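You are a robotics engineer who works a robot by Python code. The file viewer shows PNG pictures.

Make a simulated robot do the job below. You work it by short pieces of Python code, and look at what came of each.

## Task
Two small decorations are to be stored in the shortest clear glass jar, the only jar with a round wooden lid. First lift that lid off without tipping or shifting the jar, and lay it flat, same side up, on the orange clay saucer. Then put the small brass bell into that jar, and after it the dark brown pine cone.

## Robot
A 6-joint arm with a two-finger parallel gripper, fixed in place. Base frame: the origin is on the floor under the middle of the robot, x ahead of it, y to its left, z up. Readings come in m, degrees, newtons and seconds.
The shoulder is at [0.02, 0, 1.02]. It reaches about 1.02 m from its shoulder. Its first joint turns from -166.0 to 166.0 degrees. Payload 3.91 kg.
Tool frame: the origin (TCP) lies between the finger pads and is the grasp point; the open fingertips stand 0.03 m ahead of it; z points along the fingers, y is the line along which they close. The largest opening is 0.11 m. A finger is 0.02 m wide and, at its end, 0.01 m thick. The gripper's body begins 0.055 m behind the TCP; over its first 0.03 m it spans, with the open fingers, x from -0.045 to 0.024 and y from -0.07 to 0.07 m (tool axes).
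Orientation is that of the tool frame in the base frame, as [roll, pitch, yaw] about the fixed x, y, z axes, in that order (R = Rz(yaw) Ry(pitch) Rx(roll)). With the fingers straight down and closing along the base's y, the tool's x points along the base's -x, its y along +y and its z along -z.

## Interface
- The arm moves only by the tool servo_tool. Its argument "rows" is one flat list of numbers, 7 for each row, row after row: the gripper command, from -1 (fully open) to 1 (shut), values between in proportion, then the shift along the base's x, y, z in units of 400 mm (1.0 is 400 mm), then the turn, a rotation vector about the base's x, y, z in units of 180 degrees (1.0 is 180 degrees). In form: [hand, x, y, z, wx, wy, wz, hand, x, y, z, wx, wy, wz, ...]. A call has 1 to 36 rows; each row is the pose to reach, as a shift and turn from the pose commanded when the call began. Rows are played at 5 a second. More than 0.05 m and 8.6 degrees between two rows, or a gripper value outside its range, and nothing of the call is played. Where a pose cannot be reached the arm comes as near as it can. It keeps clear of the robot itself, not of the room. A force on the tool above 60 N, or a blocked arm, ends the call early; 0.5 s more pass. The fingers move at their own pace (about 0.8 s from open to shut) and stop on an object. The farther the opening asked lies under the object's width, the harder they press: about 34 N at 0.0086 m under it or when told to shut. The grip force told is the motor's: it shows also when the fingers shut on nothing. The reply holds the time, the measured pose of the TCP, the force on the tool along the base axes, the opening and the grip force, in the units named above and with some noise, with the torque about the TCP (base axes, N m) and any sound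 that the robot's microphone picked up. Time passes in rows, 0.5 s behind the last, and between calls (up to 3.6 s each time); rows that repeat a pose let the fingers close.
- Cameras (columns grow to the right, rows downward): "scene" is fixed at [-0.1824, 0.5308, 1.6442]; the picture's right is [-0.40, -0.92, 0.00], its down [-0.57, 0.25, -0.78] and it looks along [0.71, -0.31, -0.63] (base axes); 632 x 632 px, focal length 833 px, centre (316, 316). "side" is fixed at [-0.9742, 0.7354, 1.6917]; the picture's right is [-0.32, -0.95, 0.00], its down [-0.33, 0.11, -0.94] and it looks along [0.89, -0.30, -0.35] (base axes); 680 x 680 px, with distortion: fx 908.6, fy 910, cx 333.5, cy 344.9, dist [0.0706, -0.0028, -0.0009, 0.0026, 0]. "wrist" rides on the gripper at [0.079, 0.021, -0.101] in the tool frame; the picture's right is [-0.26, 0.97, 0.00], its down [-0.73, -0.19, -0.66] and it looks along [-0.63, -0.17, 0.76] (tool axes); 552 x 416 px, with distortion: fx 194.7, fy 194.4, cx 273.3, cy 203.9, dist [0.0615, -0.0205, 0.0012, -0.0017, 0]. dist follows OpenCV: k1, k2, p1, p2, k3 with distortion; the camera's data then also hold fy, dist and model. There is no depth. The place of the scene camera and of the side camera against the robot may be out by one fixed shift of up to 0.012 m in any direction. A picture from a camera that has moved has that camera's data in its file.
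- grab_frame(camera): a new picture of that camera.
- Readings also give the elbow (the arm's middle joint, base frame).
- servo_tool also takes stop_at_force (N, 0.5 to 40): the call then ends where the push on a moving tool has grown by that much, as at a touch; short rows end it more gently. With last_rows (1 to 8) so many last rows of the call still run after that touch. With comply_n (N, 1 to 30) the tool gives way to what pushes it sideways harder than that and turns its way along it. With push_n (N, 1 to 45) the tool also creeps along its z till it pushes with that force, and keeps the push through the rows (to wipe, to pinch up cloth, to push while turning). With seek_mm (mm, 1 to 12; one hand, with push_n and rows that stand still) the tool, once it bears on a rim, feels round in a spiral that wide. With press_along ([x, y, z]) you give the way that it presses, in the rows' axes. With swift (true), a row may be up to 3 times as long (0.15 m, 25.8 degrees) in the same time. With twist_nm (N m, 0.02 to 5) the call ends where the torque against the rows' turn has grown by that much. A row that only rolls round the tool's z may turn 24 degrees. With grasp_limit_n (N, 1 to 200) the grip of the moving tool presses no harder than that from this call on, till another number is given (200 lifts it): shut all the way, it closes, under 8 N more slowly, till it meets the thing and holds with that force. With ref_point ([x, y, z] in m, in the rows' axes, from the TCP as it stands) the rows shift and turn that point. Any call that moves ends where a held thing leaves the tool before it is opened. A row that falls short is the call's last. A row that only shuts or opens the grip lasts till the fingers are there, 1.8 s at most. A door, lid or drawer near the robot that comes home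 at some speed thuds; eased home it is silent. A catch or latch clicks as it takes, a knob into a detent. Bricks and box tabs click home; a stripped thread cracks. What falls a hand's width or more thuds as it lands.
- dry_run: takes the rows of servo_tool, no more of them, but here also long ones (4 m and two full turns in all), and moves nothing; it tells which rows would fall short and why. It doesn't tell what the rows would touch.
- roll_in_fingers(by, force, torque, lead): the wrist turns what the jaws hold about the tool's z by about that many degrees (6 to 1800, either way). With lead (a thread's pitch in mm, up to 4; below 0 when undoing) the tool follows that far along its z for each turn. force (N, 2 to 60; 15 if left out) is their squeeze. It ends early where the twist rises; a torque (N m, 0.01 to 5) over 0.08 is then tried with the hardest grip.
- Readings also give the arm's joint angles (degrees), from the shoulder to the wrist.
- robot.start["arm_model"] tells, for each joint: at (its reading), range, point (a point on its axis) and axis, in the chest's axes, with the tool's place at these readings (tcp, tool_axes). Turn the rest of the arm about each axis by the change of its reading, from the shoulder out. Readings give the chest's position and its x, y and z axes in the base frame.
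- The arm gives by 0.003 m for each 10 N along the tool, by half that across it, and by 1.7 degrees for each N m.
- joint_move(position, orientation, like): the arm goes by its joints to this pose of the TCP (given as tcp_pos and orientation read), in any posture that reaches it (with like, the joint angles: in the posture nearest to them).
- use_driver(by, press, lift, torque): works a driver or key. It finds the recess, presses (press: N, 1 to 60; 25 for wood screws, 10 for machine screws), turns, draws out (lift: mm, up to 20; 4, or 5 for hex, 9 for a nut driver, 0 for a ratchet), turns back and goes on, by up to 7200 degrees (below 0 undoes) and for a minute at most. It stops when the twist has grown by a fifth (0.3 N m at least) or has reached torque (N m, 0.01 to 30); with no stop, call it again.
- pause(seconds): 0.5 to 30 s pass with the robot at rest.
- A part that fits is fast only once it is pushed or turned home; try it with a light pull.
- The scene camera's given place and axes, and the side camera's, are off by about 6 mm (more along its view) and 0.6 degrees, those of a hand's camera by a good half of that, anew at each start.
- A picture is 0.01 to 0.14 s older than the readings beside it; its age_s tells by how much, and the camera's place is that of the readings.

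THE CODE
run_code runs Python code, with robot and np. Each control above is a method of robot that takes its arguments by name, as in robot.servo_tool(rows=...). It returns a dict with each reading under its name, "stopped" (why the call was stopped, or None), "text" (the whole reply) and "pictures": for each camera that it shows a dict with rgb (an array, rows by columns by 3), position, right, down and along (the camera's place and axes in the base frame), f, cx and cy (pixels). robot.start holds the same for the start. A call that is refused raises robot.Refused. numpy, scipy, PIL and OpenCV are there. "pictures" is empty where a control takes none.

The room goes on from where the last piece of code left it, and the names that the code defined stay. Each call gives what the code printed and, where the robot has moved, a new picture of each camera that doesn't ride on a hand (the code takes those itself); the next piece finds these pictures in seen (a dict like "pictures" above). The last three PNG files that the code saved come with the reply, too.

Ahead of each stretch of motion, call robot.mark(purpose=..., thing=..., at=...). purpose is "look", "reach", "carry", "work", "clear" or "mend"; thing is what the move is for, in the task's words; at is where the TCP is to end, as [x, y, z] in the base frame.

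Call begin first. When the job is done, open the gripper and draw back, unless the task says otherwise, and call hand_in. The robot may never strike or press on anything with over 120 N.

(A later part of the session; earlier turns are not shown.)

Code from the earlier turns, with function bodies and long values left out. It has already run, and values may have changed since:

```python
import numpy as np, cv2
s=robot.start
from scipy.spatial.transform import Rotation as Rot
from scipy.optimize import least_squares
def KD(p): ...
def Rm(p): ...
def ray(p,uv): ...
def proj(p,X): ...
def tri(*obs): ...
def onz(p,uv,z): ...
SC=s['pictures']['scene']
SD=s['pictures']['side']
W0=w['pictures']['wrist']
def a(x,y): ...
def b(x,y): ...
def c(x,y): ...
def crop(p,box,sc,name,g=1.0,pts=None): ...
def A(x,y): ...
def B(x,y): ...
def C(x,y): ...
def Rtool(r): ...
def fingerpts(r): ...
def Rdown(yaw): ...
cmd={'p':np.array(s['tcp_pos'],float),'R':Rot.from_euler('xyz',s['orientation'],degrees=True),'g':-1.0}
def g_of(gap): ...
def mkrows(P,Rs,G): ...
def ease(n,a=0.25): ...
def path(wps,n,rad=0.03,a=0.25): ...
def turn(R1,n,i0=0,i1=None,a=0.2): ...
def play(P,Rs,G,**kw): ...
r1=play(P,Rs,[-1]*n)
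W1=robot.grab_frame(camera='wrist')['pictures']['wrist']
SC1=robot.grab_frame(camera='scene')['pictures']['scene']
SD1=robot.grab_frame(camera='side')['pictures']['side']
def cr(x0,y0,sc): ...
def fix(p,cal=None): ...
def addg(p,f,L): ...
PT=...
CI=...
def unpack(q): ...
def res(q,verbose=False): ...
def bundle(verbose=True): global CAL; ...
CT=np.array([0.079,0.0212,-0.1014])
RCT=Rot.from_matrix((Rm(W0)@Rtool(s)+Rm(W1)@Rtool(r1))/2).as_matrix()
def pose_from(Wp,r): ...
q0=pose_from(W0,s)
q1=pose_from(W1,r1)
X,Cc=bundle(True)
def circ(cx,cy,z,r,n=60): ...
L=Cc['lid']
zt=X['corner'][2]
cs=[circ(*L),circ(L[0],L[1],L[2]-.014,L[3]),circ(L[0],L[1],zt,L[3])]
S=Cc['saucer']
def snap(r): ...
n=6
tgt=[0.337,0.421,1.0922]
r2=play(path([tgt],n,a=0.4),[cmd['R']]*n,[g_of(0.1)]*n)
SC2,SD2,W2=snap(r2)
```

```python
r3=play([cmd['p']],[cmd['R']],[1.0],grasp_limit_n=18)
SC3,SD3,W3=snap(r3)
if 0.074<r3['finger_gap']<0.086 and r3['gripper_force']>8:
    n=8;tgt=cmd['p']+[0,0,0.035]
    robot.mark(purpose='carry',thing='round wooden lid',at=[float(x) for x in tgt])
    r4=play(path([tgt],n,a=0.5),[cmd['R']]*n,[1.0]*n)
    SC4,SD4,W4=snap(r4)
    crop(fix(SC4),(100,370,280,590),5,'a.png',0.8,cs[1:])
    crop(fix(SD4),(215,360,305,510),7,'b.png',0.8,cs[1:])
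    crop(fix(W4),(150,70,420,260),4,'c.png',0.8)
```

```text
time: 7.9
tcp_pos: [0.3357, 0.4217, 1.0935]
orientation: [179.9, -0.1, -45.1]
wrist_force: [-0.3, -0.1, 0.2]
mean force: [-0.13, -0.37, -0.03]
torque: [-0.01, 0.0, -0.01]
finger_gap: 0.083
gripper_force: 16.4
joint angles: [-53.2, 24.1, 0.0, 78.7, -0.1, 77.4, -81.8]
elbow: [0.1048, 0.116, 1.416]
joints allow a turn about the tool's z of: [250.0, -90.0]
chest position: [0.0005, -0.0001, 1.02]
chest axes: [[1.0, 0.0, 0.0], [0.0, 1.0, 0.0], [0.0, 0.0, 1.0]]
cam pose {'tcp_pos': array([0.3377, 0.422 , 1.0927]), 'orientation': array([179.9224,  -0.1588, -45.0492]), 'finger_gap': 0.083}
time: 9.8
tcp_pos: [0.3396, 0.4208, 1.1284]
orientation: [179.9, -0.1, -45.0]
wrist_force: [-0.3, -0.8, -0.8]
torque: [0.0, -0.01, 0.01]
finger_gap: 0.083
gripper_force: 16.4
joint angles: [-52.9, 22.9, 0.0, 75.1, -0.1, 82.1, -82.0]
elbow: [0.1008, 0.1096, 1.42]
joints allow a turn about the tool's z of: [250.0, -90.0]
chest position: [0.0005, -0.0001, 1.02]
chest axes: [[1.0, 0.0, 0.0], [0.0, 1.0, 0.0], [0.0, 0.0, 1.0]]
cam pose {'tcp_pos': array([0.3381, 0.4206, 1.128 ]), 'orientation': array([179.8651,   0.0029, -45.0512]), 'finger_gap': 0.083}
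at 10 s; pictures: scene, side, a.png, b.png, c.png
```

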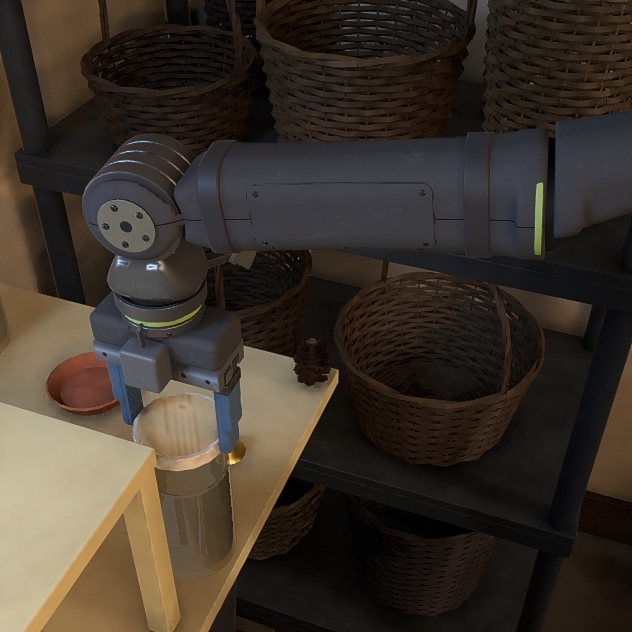

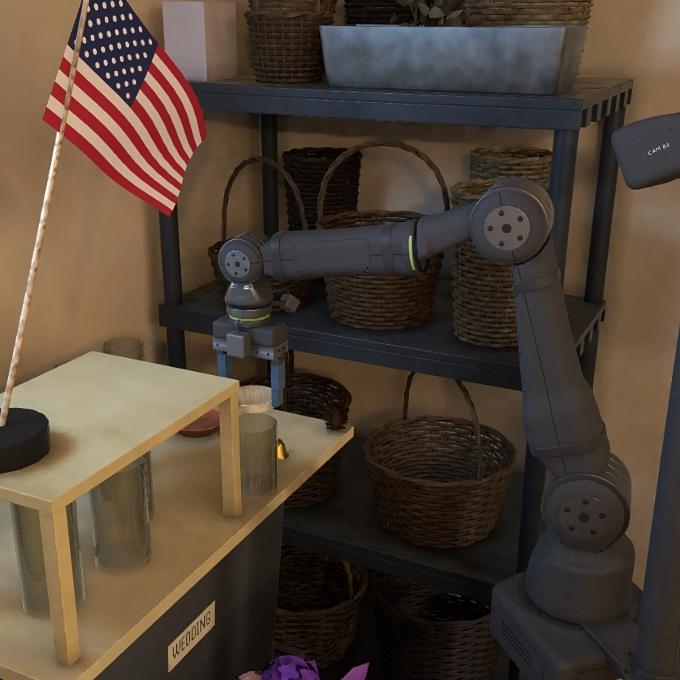

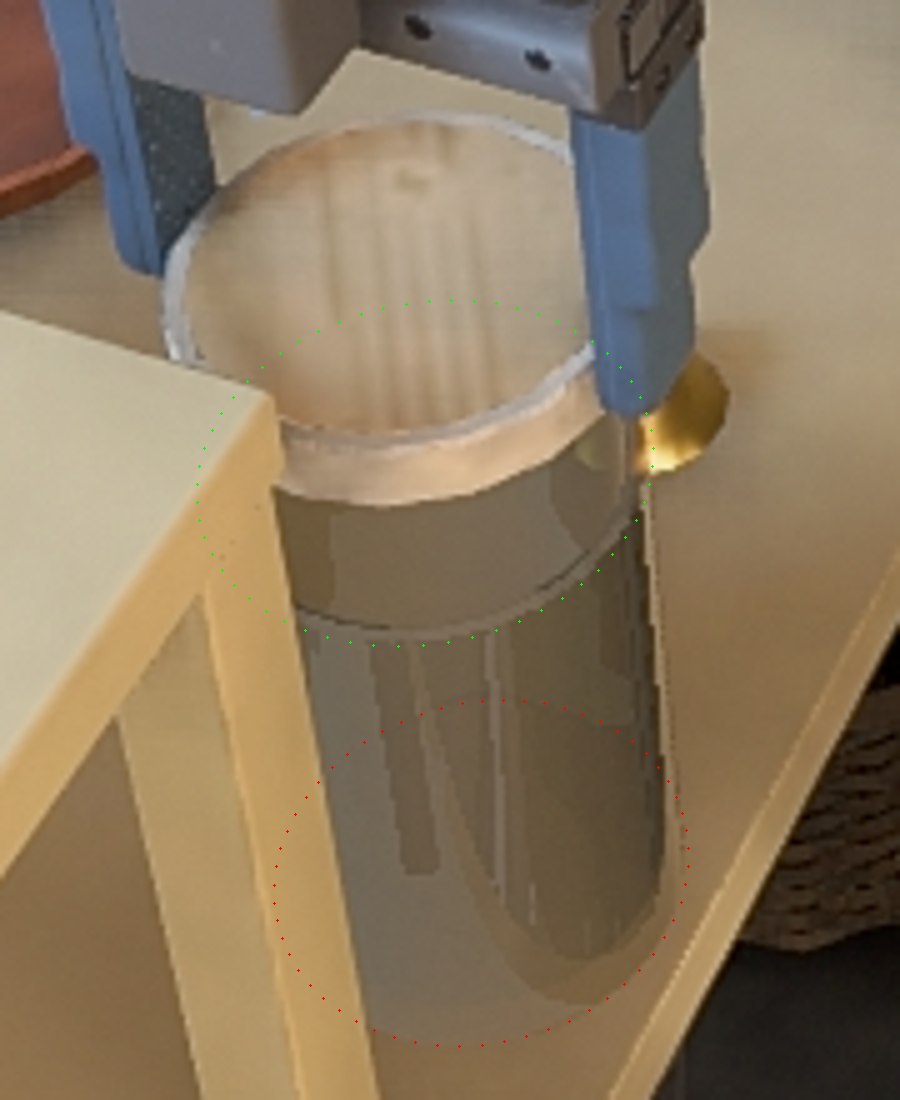

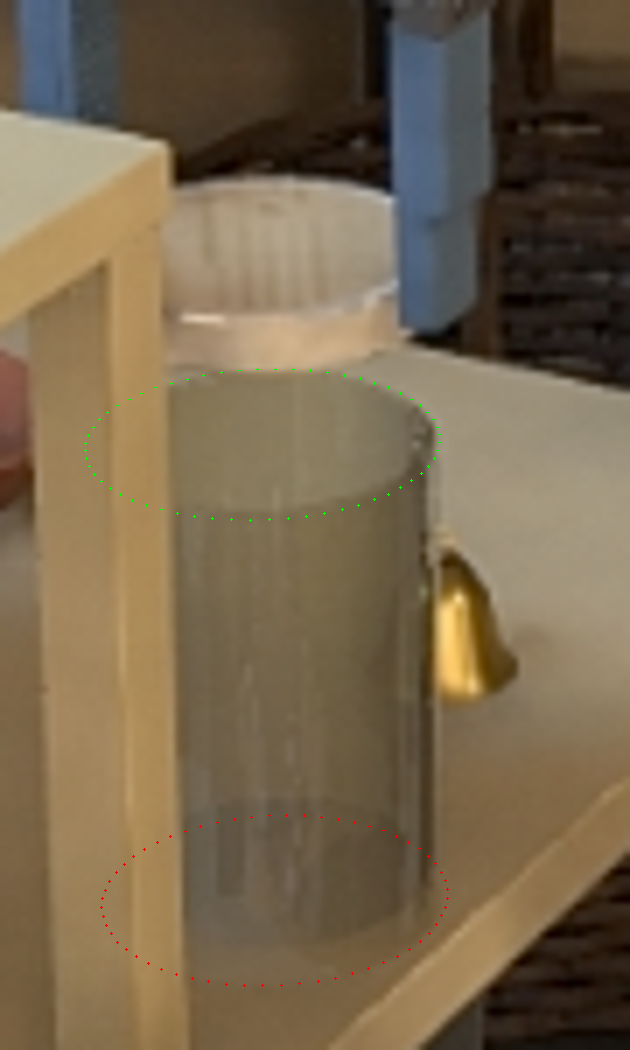

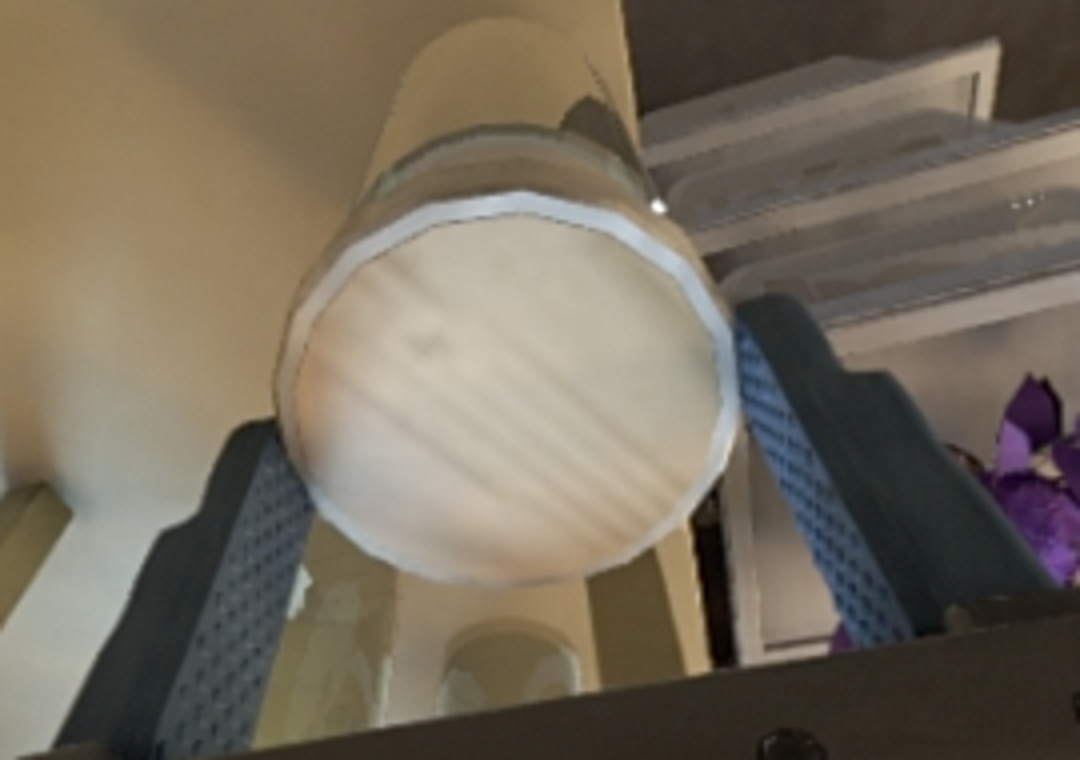

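```python
n=14;tgt=[0.596,0.466,1.018]
robot.mark(purpose='carry',thing='round wooden lid',at=[0.596,0.466,0.988])
r5=play(path([[0.46,0.442,1.125],[0.596,0.466,1.06],tgt],n,[0.06,0.04],a=0.35),[cmd['R']]*n,[1.0]*n)
SC5,SD5,W5=snap(r5)
crop(fix(SC5),(20,290,170,430),7,'a.png',0.8)
crop(fix(SD5),(160,360,240,450),10,'b.png',0.8)
crop(fix(W5),(0,0,552,300),2.5,'c.png',0.8,[circ(*S)])
```

```text
time: 13.0
tcp_pos: [0.5964, 0.4662, 1.0193]
orientation: [179.9, -0.1, -45.0]
wrist_force: [0.0, 0.1, -0.4]
torque: [0.0, 0.02, 0.0]
finger_gap: 0.083
gripper_force: 16.0
joint angles: [-39.0, 58.7, 0.0, 32.7, -0.1, 88.7, -95.9]
elbow: [0.2869, 0.2178, 1.2614]
joints allow a turn about the tool's z of: [260.0, -70.0]
chest position: [0.0005, -0.0001, 1.02]
chest axes: [[1.0, 0.0, 0.0], [0.0, 1.0, 0.0], [0.0, 0.0, 1.0]]
cam pose {'tcp_pos': array([0.5985, 0.4666, 1.02  ]), 'orientation': array([179.7755,   0.0265, -44.9631]), 'finger_gap': 0.083}
at 13 s; pictures: scene, side, a.png, b.png, c.png
```

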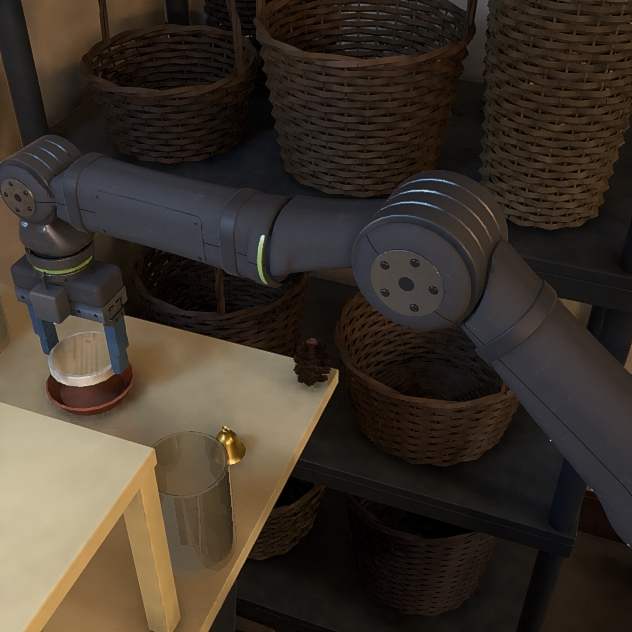

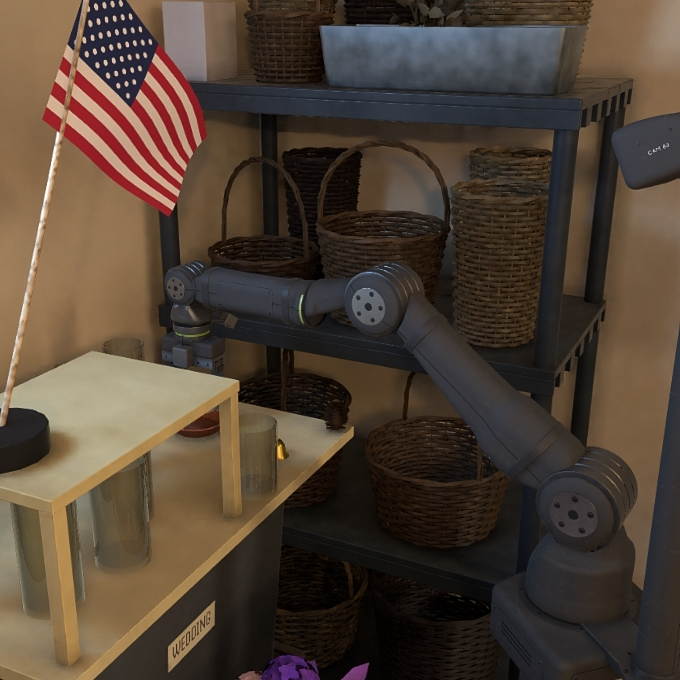

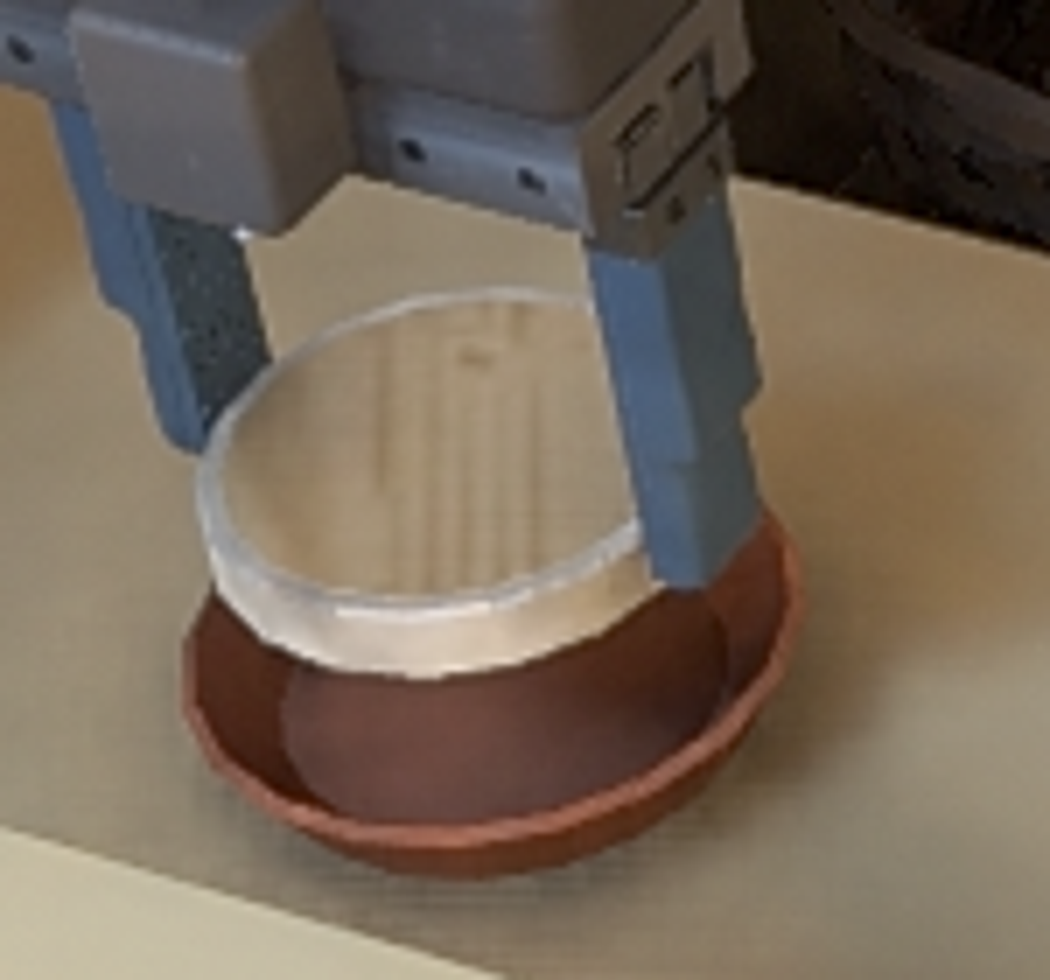

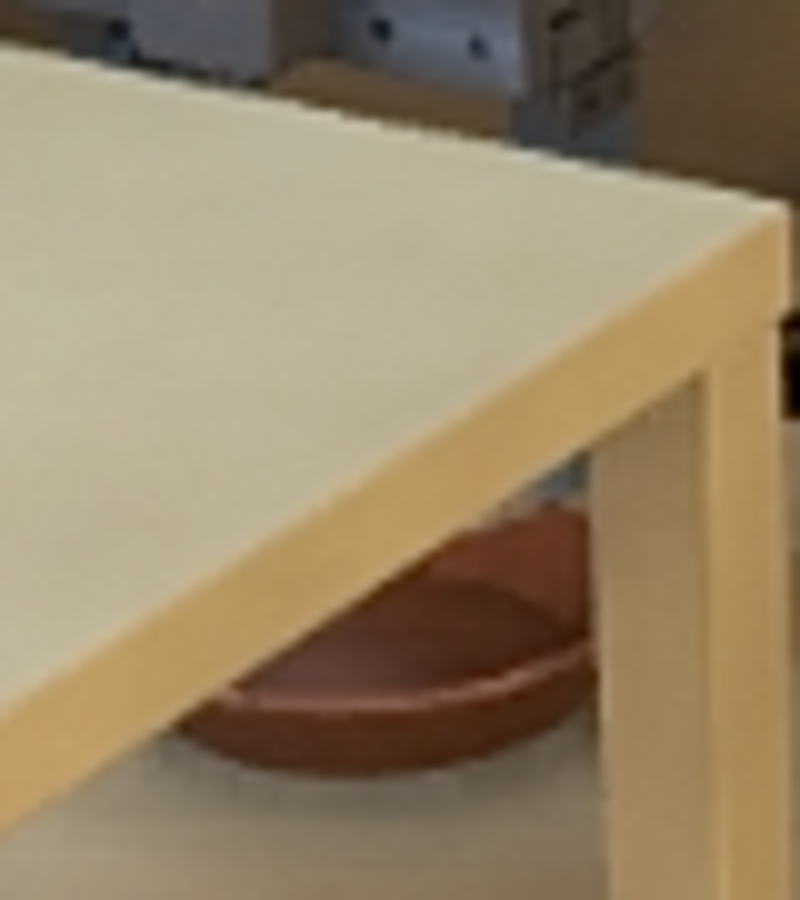

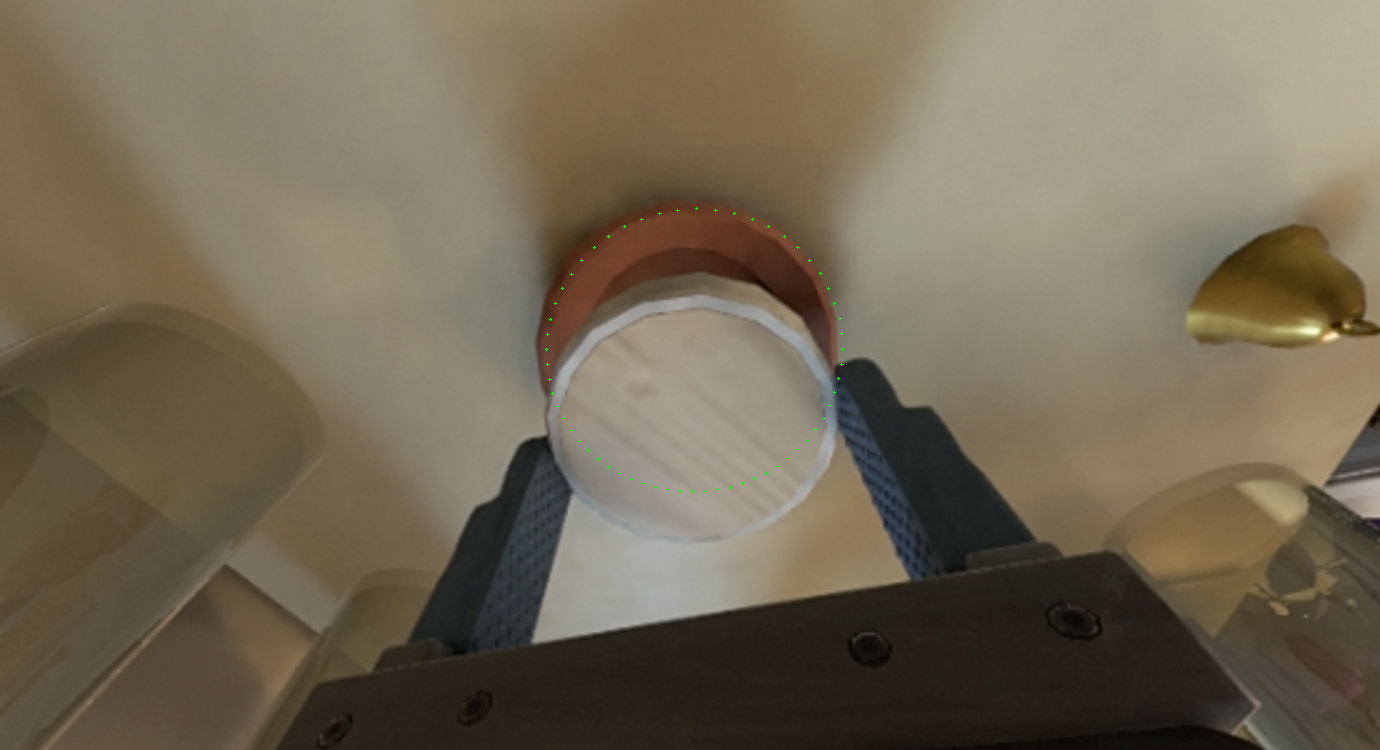

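```python
addg(SC2,cr(100,370,6),[(('s',-1,-1,1),(62,100)),(('s',-1,1,2),(524,231)),(('s',-1,1,1),(663,270))])
addg(SD2,cr(215,370,8),[(('s',-1,1,2),(335,25)),(('s',-1,1,1),(427,42))])
f5=cr(20,290,7)
addg(SC5,f5,[(('s',-1,-1,1),(19,47)),(('s',-1,1,2),(412,149)),(('s',-1,1,1),(530,179))])
addg(SD5,cr(160,360,10),[(('s',-1,1,2),(381,29)),(('s',-1,1,1),(479,45))])
w5=cr(0,0,2.5);w2=cr(150,70,5)
CI['saucer'].append((W5,[w5(*u) for u in [(541,385),(536,345),(545,295),(568,255),(605,222),(650,206),(695,202),(742,208),(783,232),(815,268),(835,312),(838,350)]]))
CI['saucer'].append((SC5,[f5(*u) for u in [(182,680),(205,757),(260,810),(350,842),(440,848),(540,832),(650,780),(740,700),(795,615),(803,570)]]))
CI['saucer'].append((SD5,[cr(160,360,10)(*u) for u in [(230,702),(320,711),(420,708),(500,689),(580,657)]]))
PT['knot'].append((W2,w2(533,428)))
CI['lid'].append((W2,[w2(*u) for u in [(341,490),(358,395),(422,315),(522,257),(650,238),(770,260),(862,325),(915,410),(931,500),(908,585),(860,650),(790,700),(715,728),(635,736),(550,725),(470,695),(400,640),(357,565)]]))
X,Cc=bundle(False);S=Cc['saucer'];L=Cc['lid']
# lid in hand
pts=[(W5,[w5(*u) for u in [(549,415),(556,372),(588,335),(640,305),(698,294),(755,305),(800,335),(829,378),(837,420),(826,465),(803,497),(770,523),(735,538),(690,542),(650,536),(612,520),(578,493),(558,458)]]),
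     (SC5,[f5(*u) for u in [(196,480),(215,420),(270,362),(350,316),(430,293),(510,286),(585,295),(600,562),(510,603),(420,617),(330,611),(250,580),(208,535)]])]
def fitc(pts,q0):
    def f(q):
        return np.concatenate([np.hypot(*(np.array([onz(fix(p),u,q[2]) for u in U])[:,:2]-q[:2]).T)-q[3] for p,U in pts])
    so=least_squares(f,q0);print(so.x,(so.fun*1000).round(1));return so.x
LH=fitc(pts,[.6,.466,1.0,.041])
print('delta',S[:3]-LH[:3])
fl=fitc([(SC,[cr(35,340,9)(*u) for u in [(228,480),(250,395),(330,315),(440,262),(560,243),(680,258),(770,315),(803,390),(255,555)]]),
 (W5,[w5(*u) for u in [(602,295),(625,270),(660,252),(695,247),(730,254)]]),(W1,[c(*u) for u in [(180,70),(170,98),(140,108),(105,100),(70,72),(45,35)]])],[.6,.466,.94,.037])
```

```text
scene [0.0021 0.0033 0.0175] [-0.2451 -0.6485 -0.2512]
side [0.0022 0.0077 0.0039] [-0.2419 -0.29    0.2248]
wrist [-0.0031 -0.0003  0.0057] [ 0.4008 -0.2459 -0.309 ]
[ 0.0233  0.046   0.0253 -0.0649  0.0098  0.0561  0.0293]
knot [0.3581 0.4136 1.072 ] [0.0003 0.0003 0.0012]
corner [0.5128 0.1809 0.9383] [0.003  0.0014 0.0027]
riser [0.2648 0.4576 1.1657] [0.0019 0.0006 0.002 ]
riser2 [0.4627 0.6522 1.1649] [0.0009 0.001  0.0013]
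belltop [0.4389 0.352  0.9765] [0.0014 0.0007 0.0019]
lid [0.3377 0.4214 1.0717 0.0411] [0.0003 0.0003 0.0011 0.0002]
saucer [0.5994 0.4665 0.956  0.0514] [0.0006 0.0004 0.0012 0.0003]
[0.5984 0.4666 0.9978 0.041 ] [-0.3  0.6 -0.3 -0.6 -0.2 -0.2 -0.5 -0.5 -0.3 -0.1 -0.2  0.2  0.6 -0.4
 -0.8 -1.  -0.7 -1.   0.1  0.4  0.4  0.7  0.7  0.7  0.7 -0.   0.7  0.4
  0.4  0.4  0.2]
delta [ 0.001  -0.0001 -0.0418]
[0.598  0.4662 0.9433 0.0377] [ 0.1  0.9  1.   1.1  0.6  0.3 -0.4 -0.8 -0.2  0.4  0.2 -0.1 -0.1 -0.1
  0.8  0.1 -0.5  0.8 -0.9 -3.2]
at 13 s; pictures: none, as the robot has not moved
```

```python
n=7;tgt=cmd['p']+[0.0007,0,-0.0335]
r6=play(path([tgt],n,a=0.3),[cmd['R']]*n,[1.0]*n,stop_at_force=2.5)
SC6,SD6,W6=snap(r6)
crop(fix(SC6),(20,310,170,430),7,'a.png',0.8)
crop(fix(SD6),(160,380,240,450),10,'b.png',0.8)
crop(fix(W6),(0,0,552,300),2.5,'c.png',0.8,[circ(*S)])
```

```text
time: 15.2
tcp_pos: [0.5972, 0.4657, 0.9877]
orientation: [179.9, -0.1, -45.0]
wrist_force: [0.1, 0.2, 0.7]
torque: [-0.01, -0.01, 0.02]
finger_gap: 0.083
gripper_force: 16.0
joint angles: [-38.9, 59.3, 0.0, 35.9, -0.1, 84.9, -96.0]
elbow: [0.2895, 0.2168, 1.2605]
joints allow a turn about the tool's z of: [260.0, -70.0]
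chest position: [0.0005, -0.0001, 1.02]
chest axes: [[1.0, 0.0, 0.0], [0.0, 1.0, 0.0], [0.0, 0.0, 1.0]]
stopped in row 7: the force on the tool changed by as much as was asked; the commanded pose now lies on the row's line, as far along as the tool got
cam pose {'tcp_pos': array([0.5961, 0.466 , 0.9884]), 'orientation': array([179.8945,  -0.0103, -44.9869]), 'finger_gap': 0.083}
at 15 s; pictures: scene, side, a.png, b.png, c.png
```

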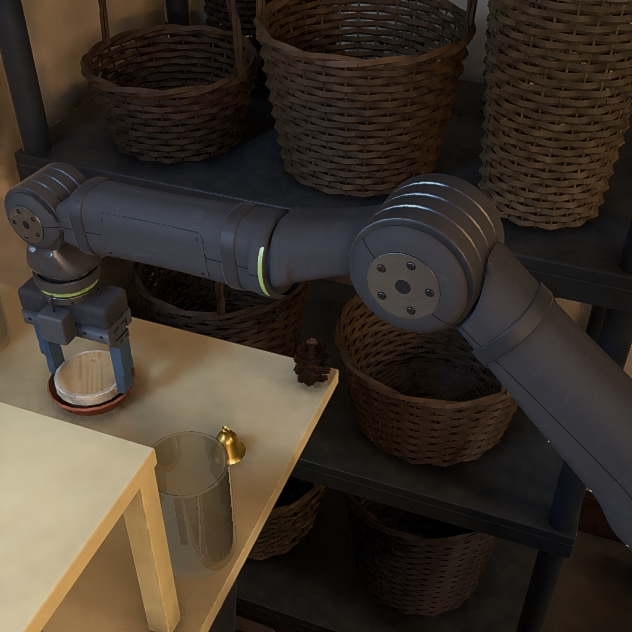

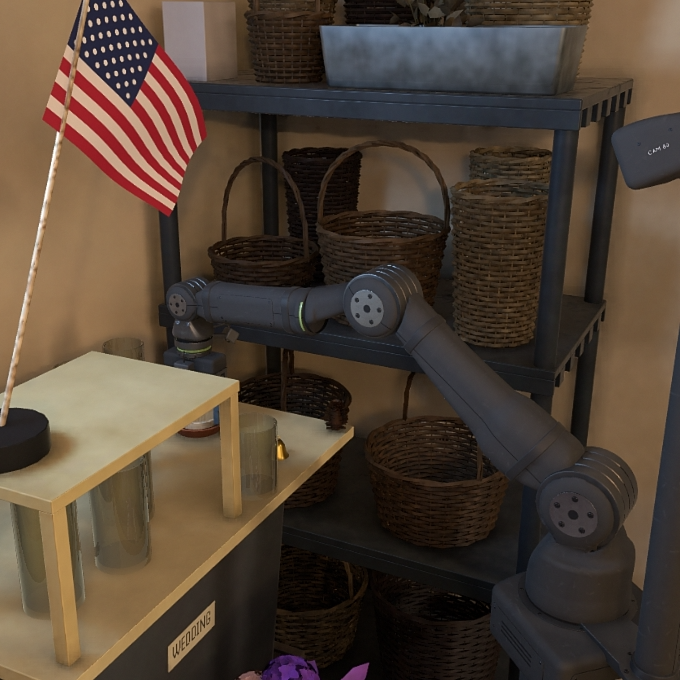

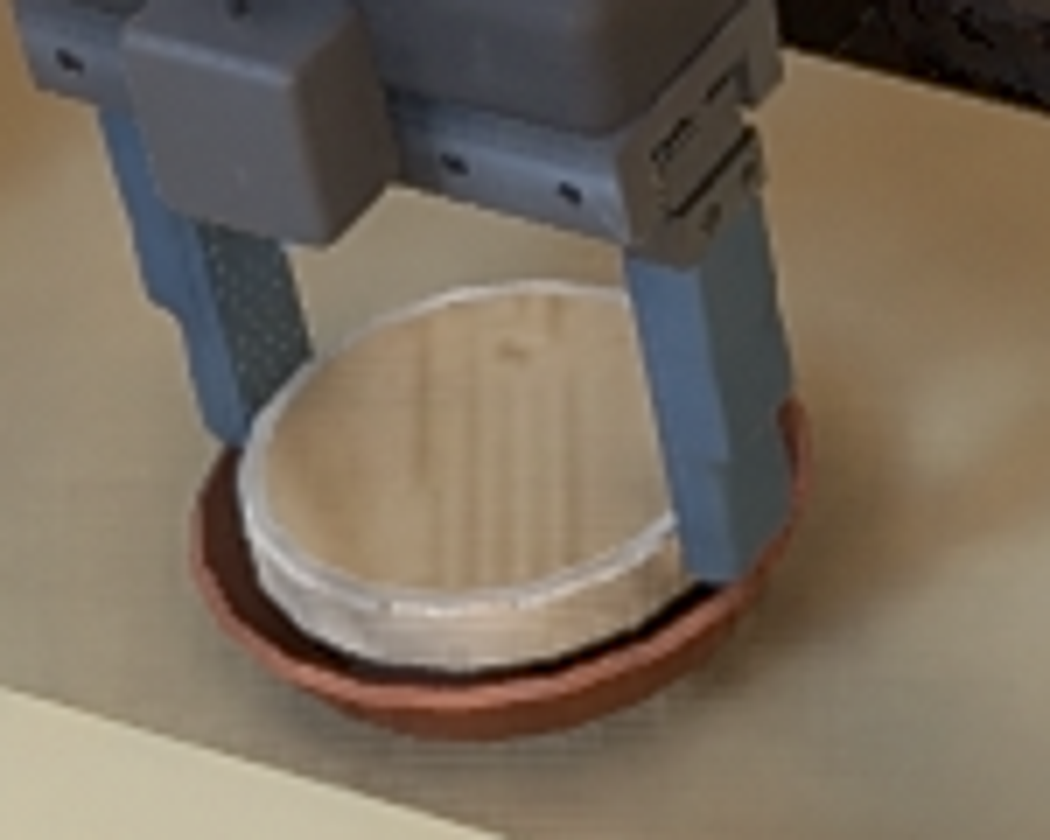

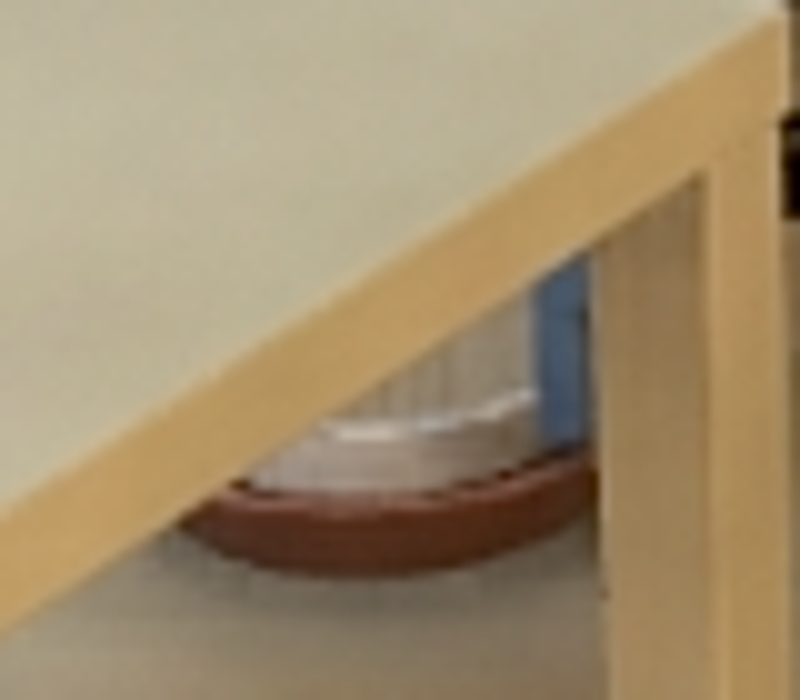

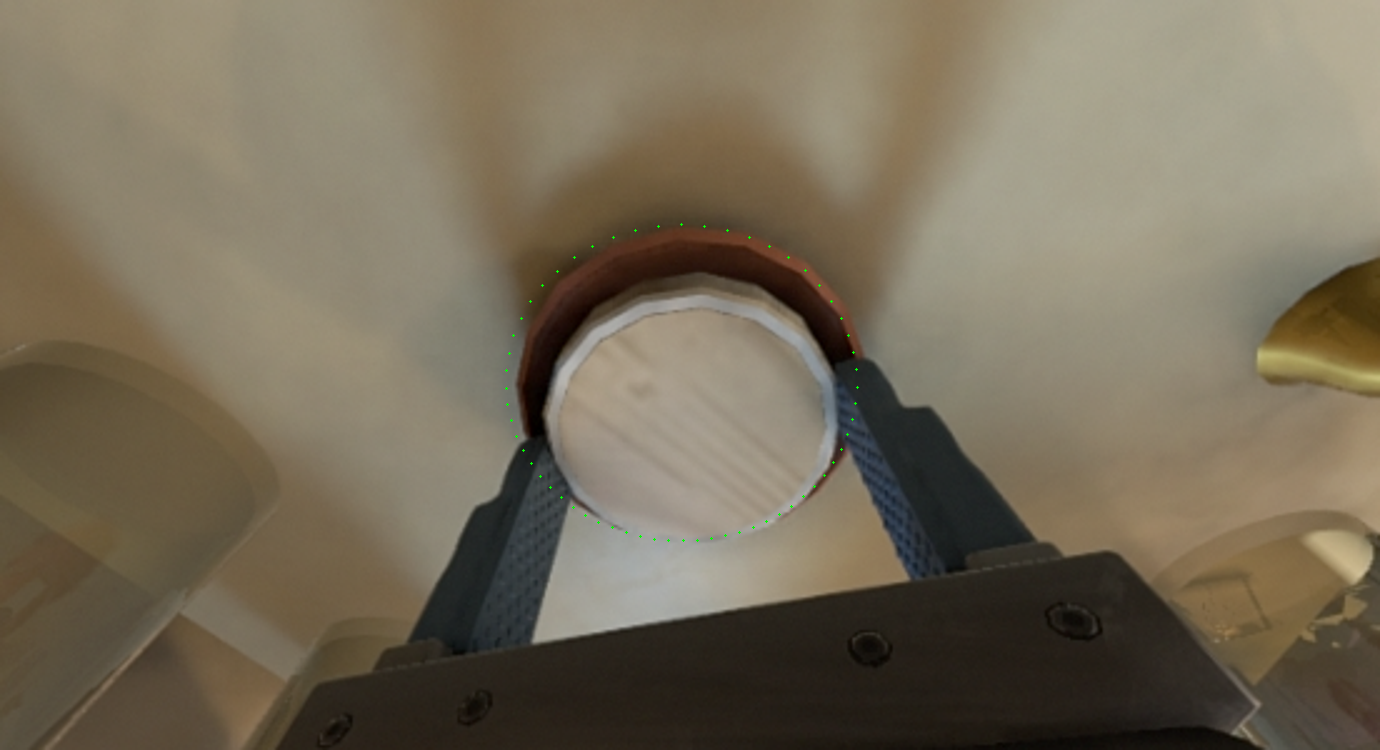

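```python
def avg(cam,ref,n=6):
    o=dict(ref);o['rgb']=np.mean([robot.grab_frame(camera=cam)['pictures'][cam]['rgb'].astype(float) for _ in range(n)],axis=0).astype(np.uint8);return o
SC6a=avg('scene',SC6);SD6a=avg('side',SD6)
crop(SC6a,(145,415,260,510),10,'a.png',0.8)
crop(W5,(465,80,552,150),12,'b.png',0.8)
crop(SD6a,(265,425,300,470),20,'c.png',0.8)
```

```text
at 15 s; pictures: a.png, b.png, c.png
```

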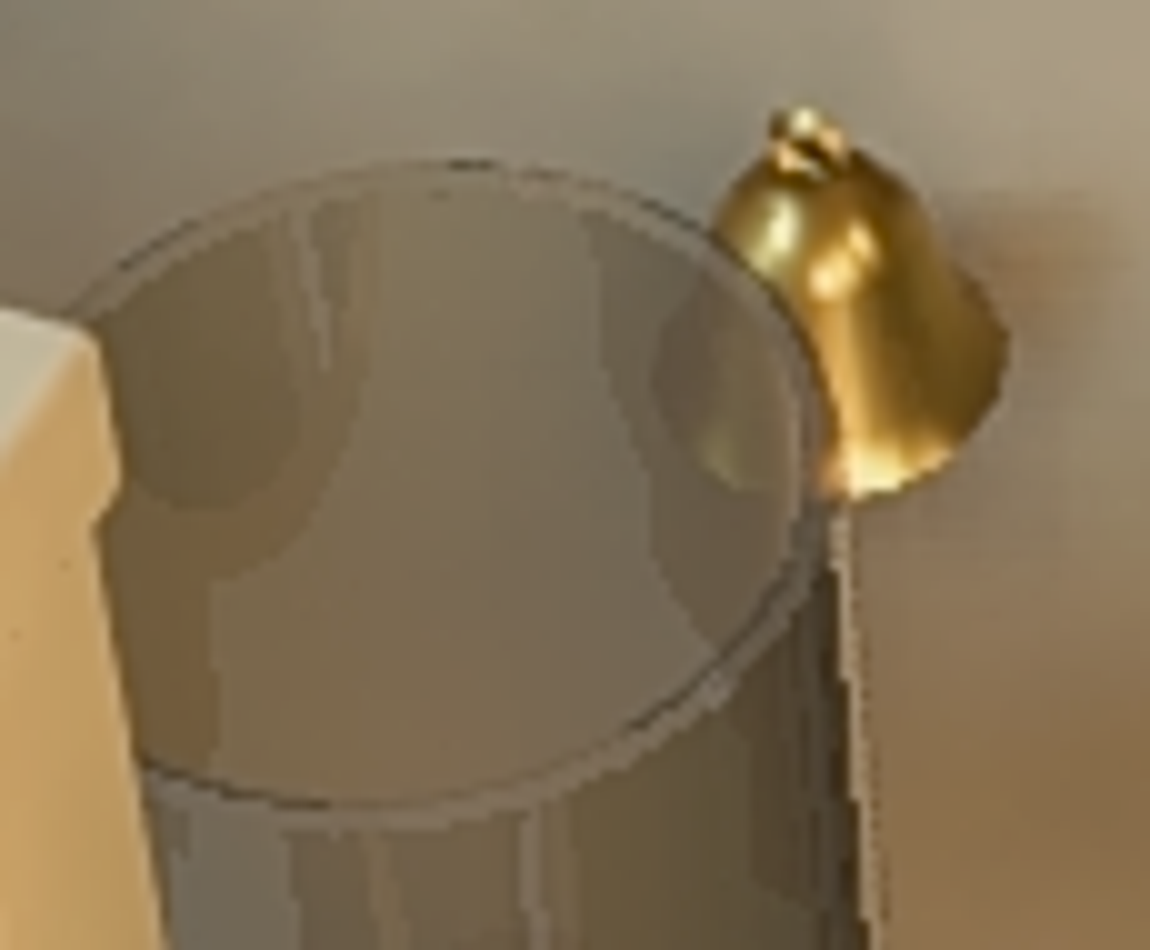

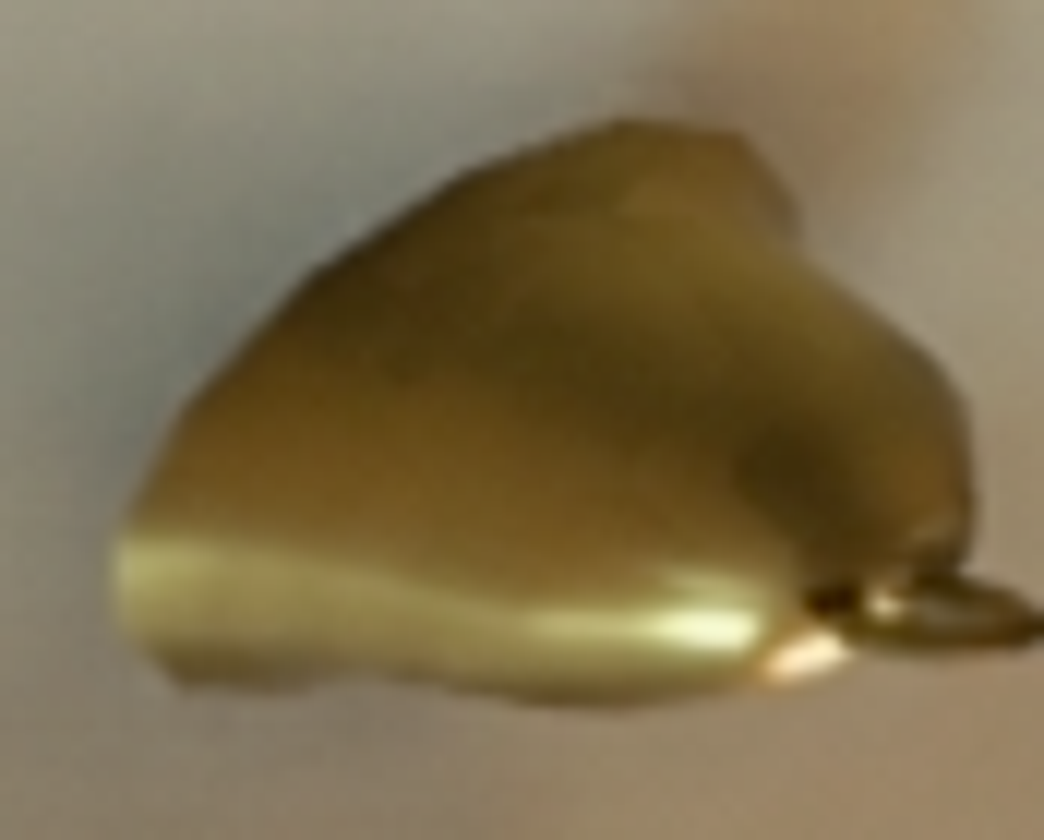

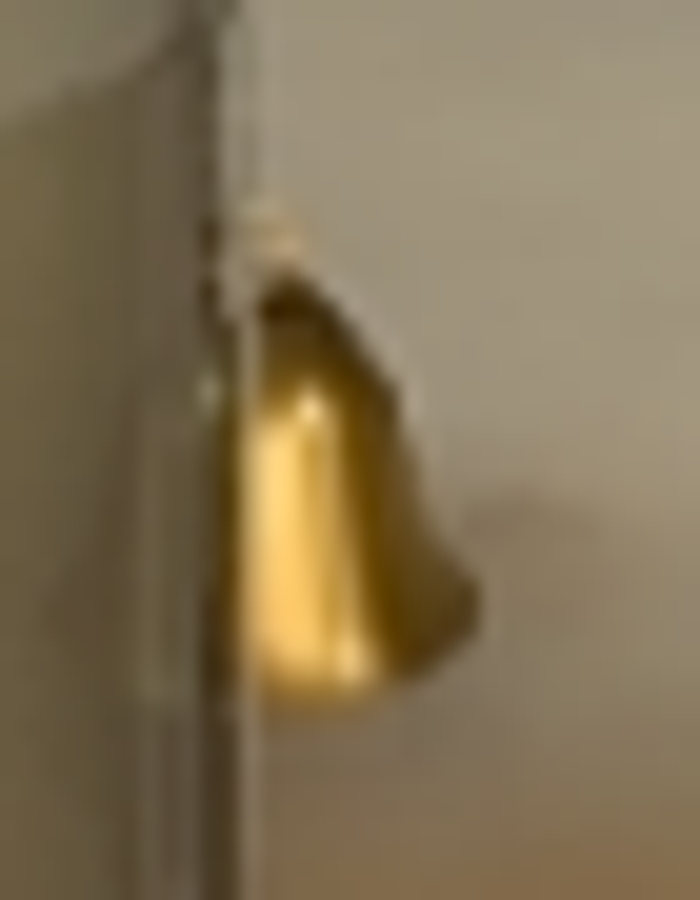

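```python
fa=cr(145,415,10);fb=cr(465,80,12);fc=cr(265,425,20)
BB=fitc([(SC6a,[fa(*u) for u in [(985,295),(1010,350),(995,405),(950,460),(885,493),(810,503),(730,490),(670,440),(650,375),(675,310)]]),
 (W5,[fb(*u) for u in [(180,690),(115,610),(115,540),(185,410),(310,275),(460,175),(620,120),(740,135),(800,215)]]),
 (W0,[C(*u) for u in [(420,492),(403,460),(415,422),(445,392),(485,380),(510,395)]]),
 (W1,[c(*u) for u in [(421,0),(432,17),(453,25),(472,18),(480,0)]])],[.44,.352,.938,.02])
for U in ([(100,325),(200,235),(300,200),(440,178),(560,190),(660,225),(750,290),(805,390),(810,470),(790,560),(730,645),(640,725),(520,785),(400,805),(280,800),(150,765)],
          [(65,312),(140,255),(260,195),(360,165),(470,160),(580,177),(690,225),(780,295),(830,390),(838,480),(810,590),(730,690),(620,765),(500,815),(380,832),(260,822),(150,790)]):
    P=np.array([onz(fix(SC6a),fa(*u),1.058) for u in U]);print(least_squares(lambda q:np.hypot(P[:,0]-q[0],P[:,1]-q[1])-q[2],[.3,.4,.04]).x)
prof=[(0,.0205),(.005,.018),(.01,.0158),(.02,.014),(.028,.0125),(.035,.008),(.039,.003),(.048,.001)]
pp=[circ(BB[0],BB[1],BB[2]+h,r,40) for h,r in prof]
crop(fix(SC6a),(200,415,260,475),16,'a.png',0.8,pp)
crop(fix(W5),(465,80,552,150),12,'b.png',0.8,pp)
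crop(fix(SD6a),(265,425,300,470),20,'c.png',0.8,pp)
```

```text
[0.441  0.3514 0.9381 0.0199] [-0.4 -0.1 -0.6 -0.3 -0.1 -0.   0.5  0.1  0.1  0.1  0.1 -0.2  0.  -0.4
 -0.1 -0.1  0.   0.1  0.3  0.4  0.2  0.7  0.2 -0.7 -0.9 -0.7  0.8  0.5
  0.8 -0.4]
[0.3376 0.4212 0.0371]
[0.3374 0.4215 0.0397]
at 15 s; pictures: a.png, b.png, c.png
```

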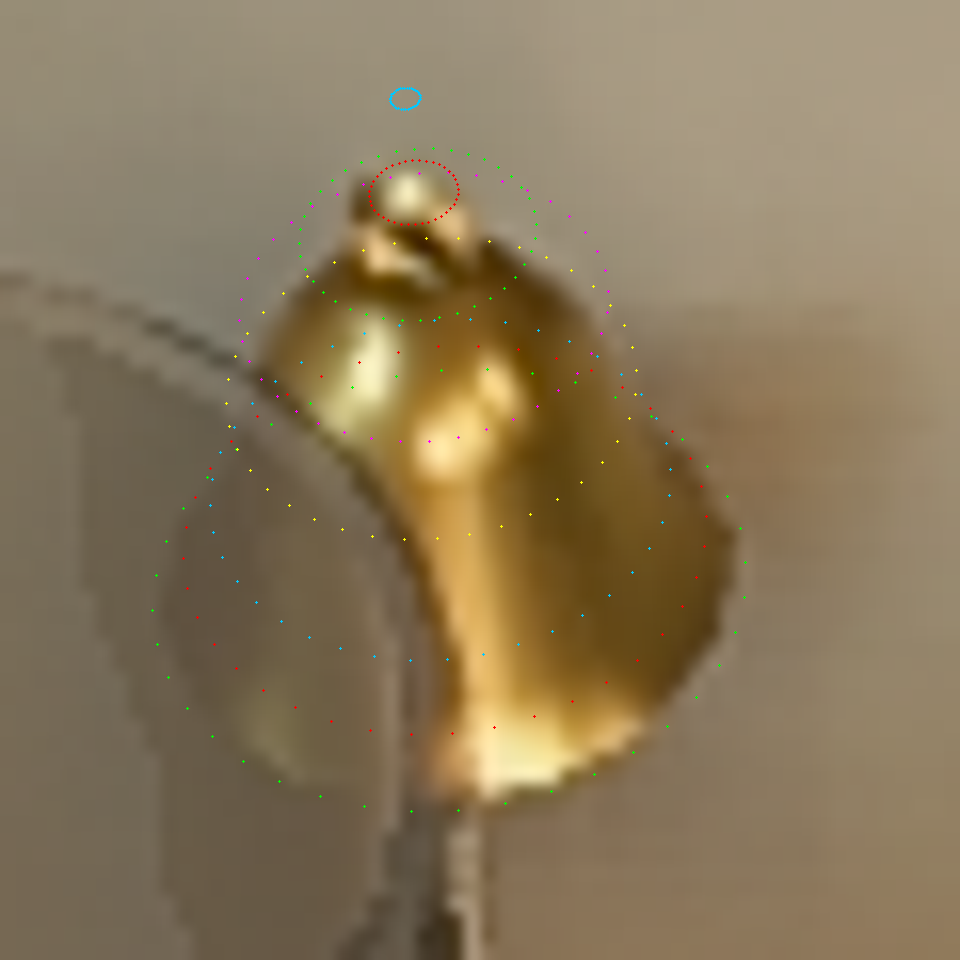

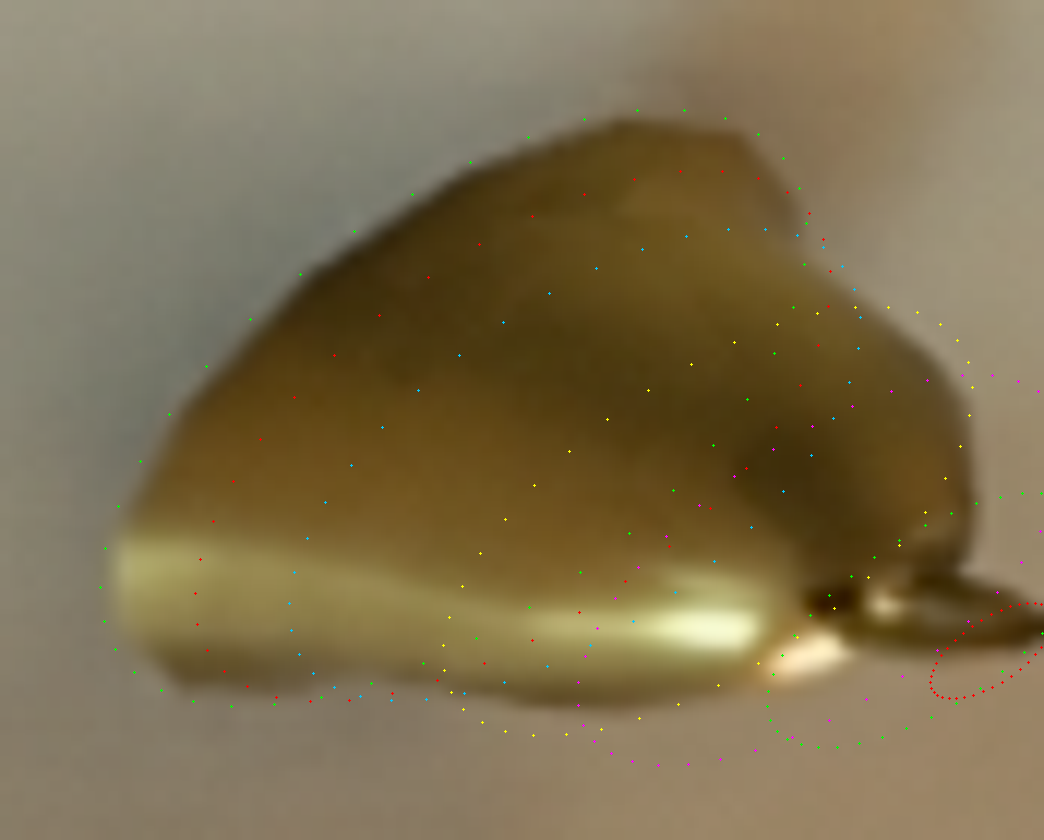

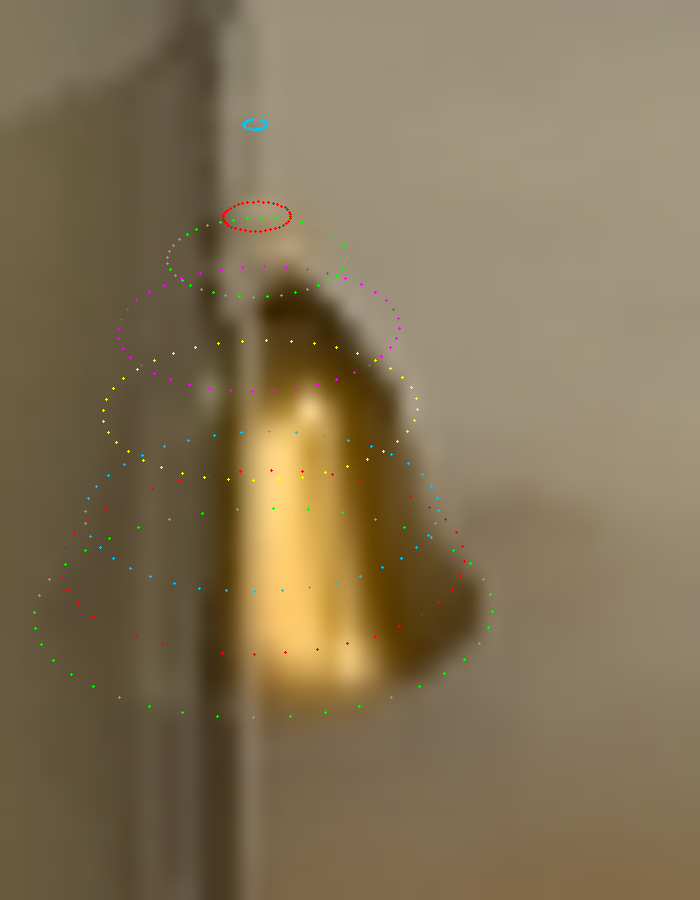

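```python
cmd['p']=np.array([0.5967,0.466,0.9862]);cmd['R']=Rdown(-45)
robot.mark(purpose='clear',thing='round wooden lid',at=[0.5967,0.466,0.987])
r7=play([cmd['p']],[cmd['R']],[g_of(0.094)])
n=13;tgt=[0.4405,0.3512,1.022]
robot.mark(purpose='reach',thing='small brass bell',at=[0.4405,0.3512,0.983])
P=path([[0.5967,0.466,1.05],[0.4405,0.3512,1.055],tgt],n,[0.04,0.03],a=0.35)
Gs=[g_of(x) for x in np.interp(np.arange(n),[3,9],[0.094,0.056])]
r8=play(P,[cmd['R']]*n,Gs)
SC8,SD8,W8=snap(r8)
prof=[(0,.02),(.01,.015),(.02,.013),(.032,.003)]
pp=[circ(BB[0],BB[1],BB[2]+h,r,40) for h,r in prof]
crop(fix(SC8),(30,330,300,500),4,'a.png',0.8)
crop(fix(W8),(200,90,350,230),7,'b.png',0.8,pp)
crop(fix(W8),(0,0,552,300),2.5,'c.png',0.8)
```

```text
time: 16.0
tcp_pos: [0.5972, 0.4657, 0.9876]
orientation: [179.9, -0.1, -45.0]
wrist_force: [-0.4, 0.5, 0.0]
mean force: [0.17, 0.06, 0.36]
torque: [-0.04, -0.01, 0.05]
finger_gap: 0.0939
gripper_force: 0.1
joint angles: [-38.9, 59.3, 0.0, 35.9, -0.1, 84.9, -96.0]
elbow: [0.2895, 0.2168, 1.2605]
joints allow a turn about the tool's z of: [260.0, -70.0]
chest position: [0.0005, -0.0001, 1.02]
chest axes: [[1.0, 0.0, 0.0], [0.0, 1.0, 0.0], [0.0, 0.0, 1.0]]
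time: 18.9
tcp_pos: [0.4398, 0.3503, 1.0255]
orientation: [-179.8, -0.2, -45.1]
wrist_force: [0.6, -0.1, 0.8]
torque: [0.01, -0.01, 0.02]
finger_gap: 0.0557
gripper_force: 0.0
joint angles: [-39.9, 29.7, 0.0, 80.9, -0.2, 69.2, -94.9]
elbow: [0.1603, 0.1158, 1.3981]
joints allow a turn about the tool's z of: [260.0, -70.0]
chest position: [0.0005, -0.0001, 1.02]
chest axes: [[1.0, 0.0, 0.0], [0.0, 1.0, 0.0], [0.0, 0.0, 1.0]]
cam pose {'tcp_pos': array([0.441 , 0.3503, 1.0263]), 'orientation': array([-179.9121,   -0.1746,  -45.096 ]), 'finger_gap': 0.0557}
at 19 s; pictures: scene, side, a.png, b.png, c.png
```

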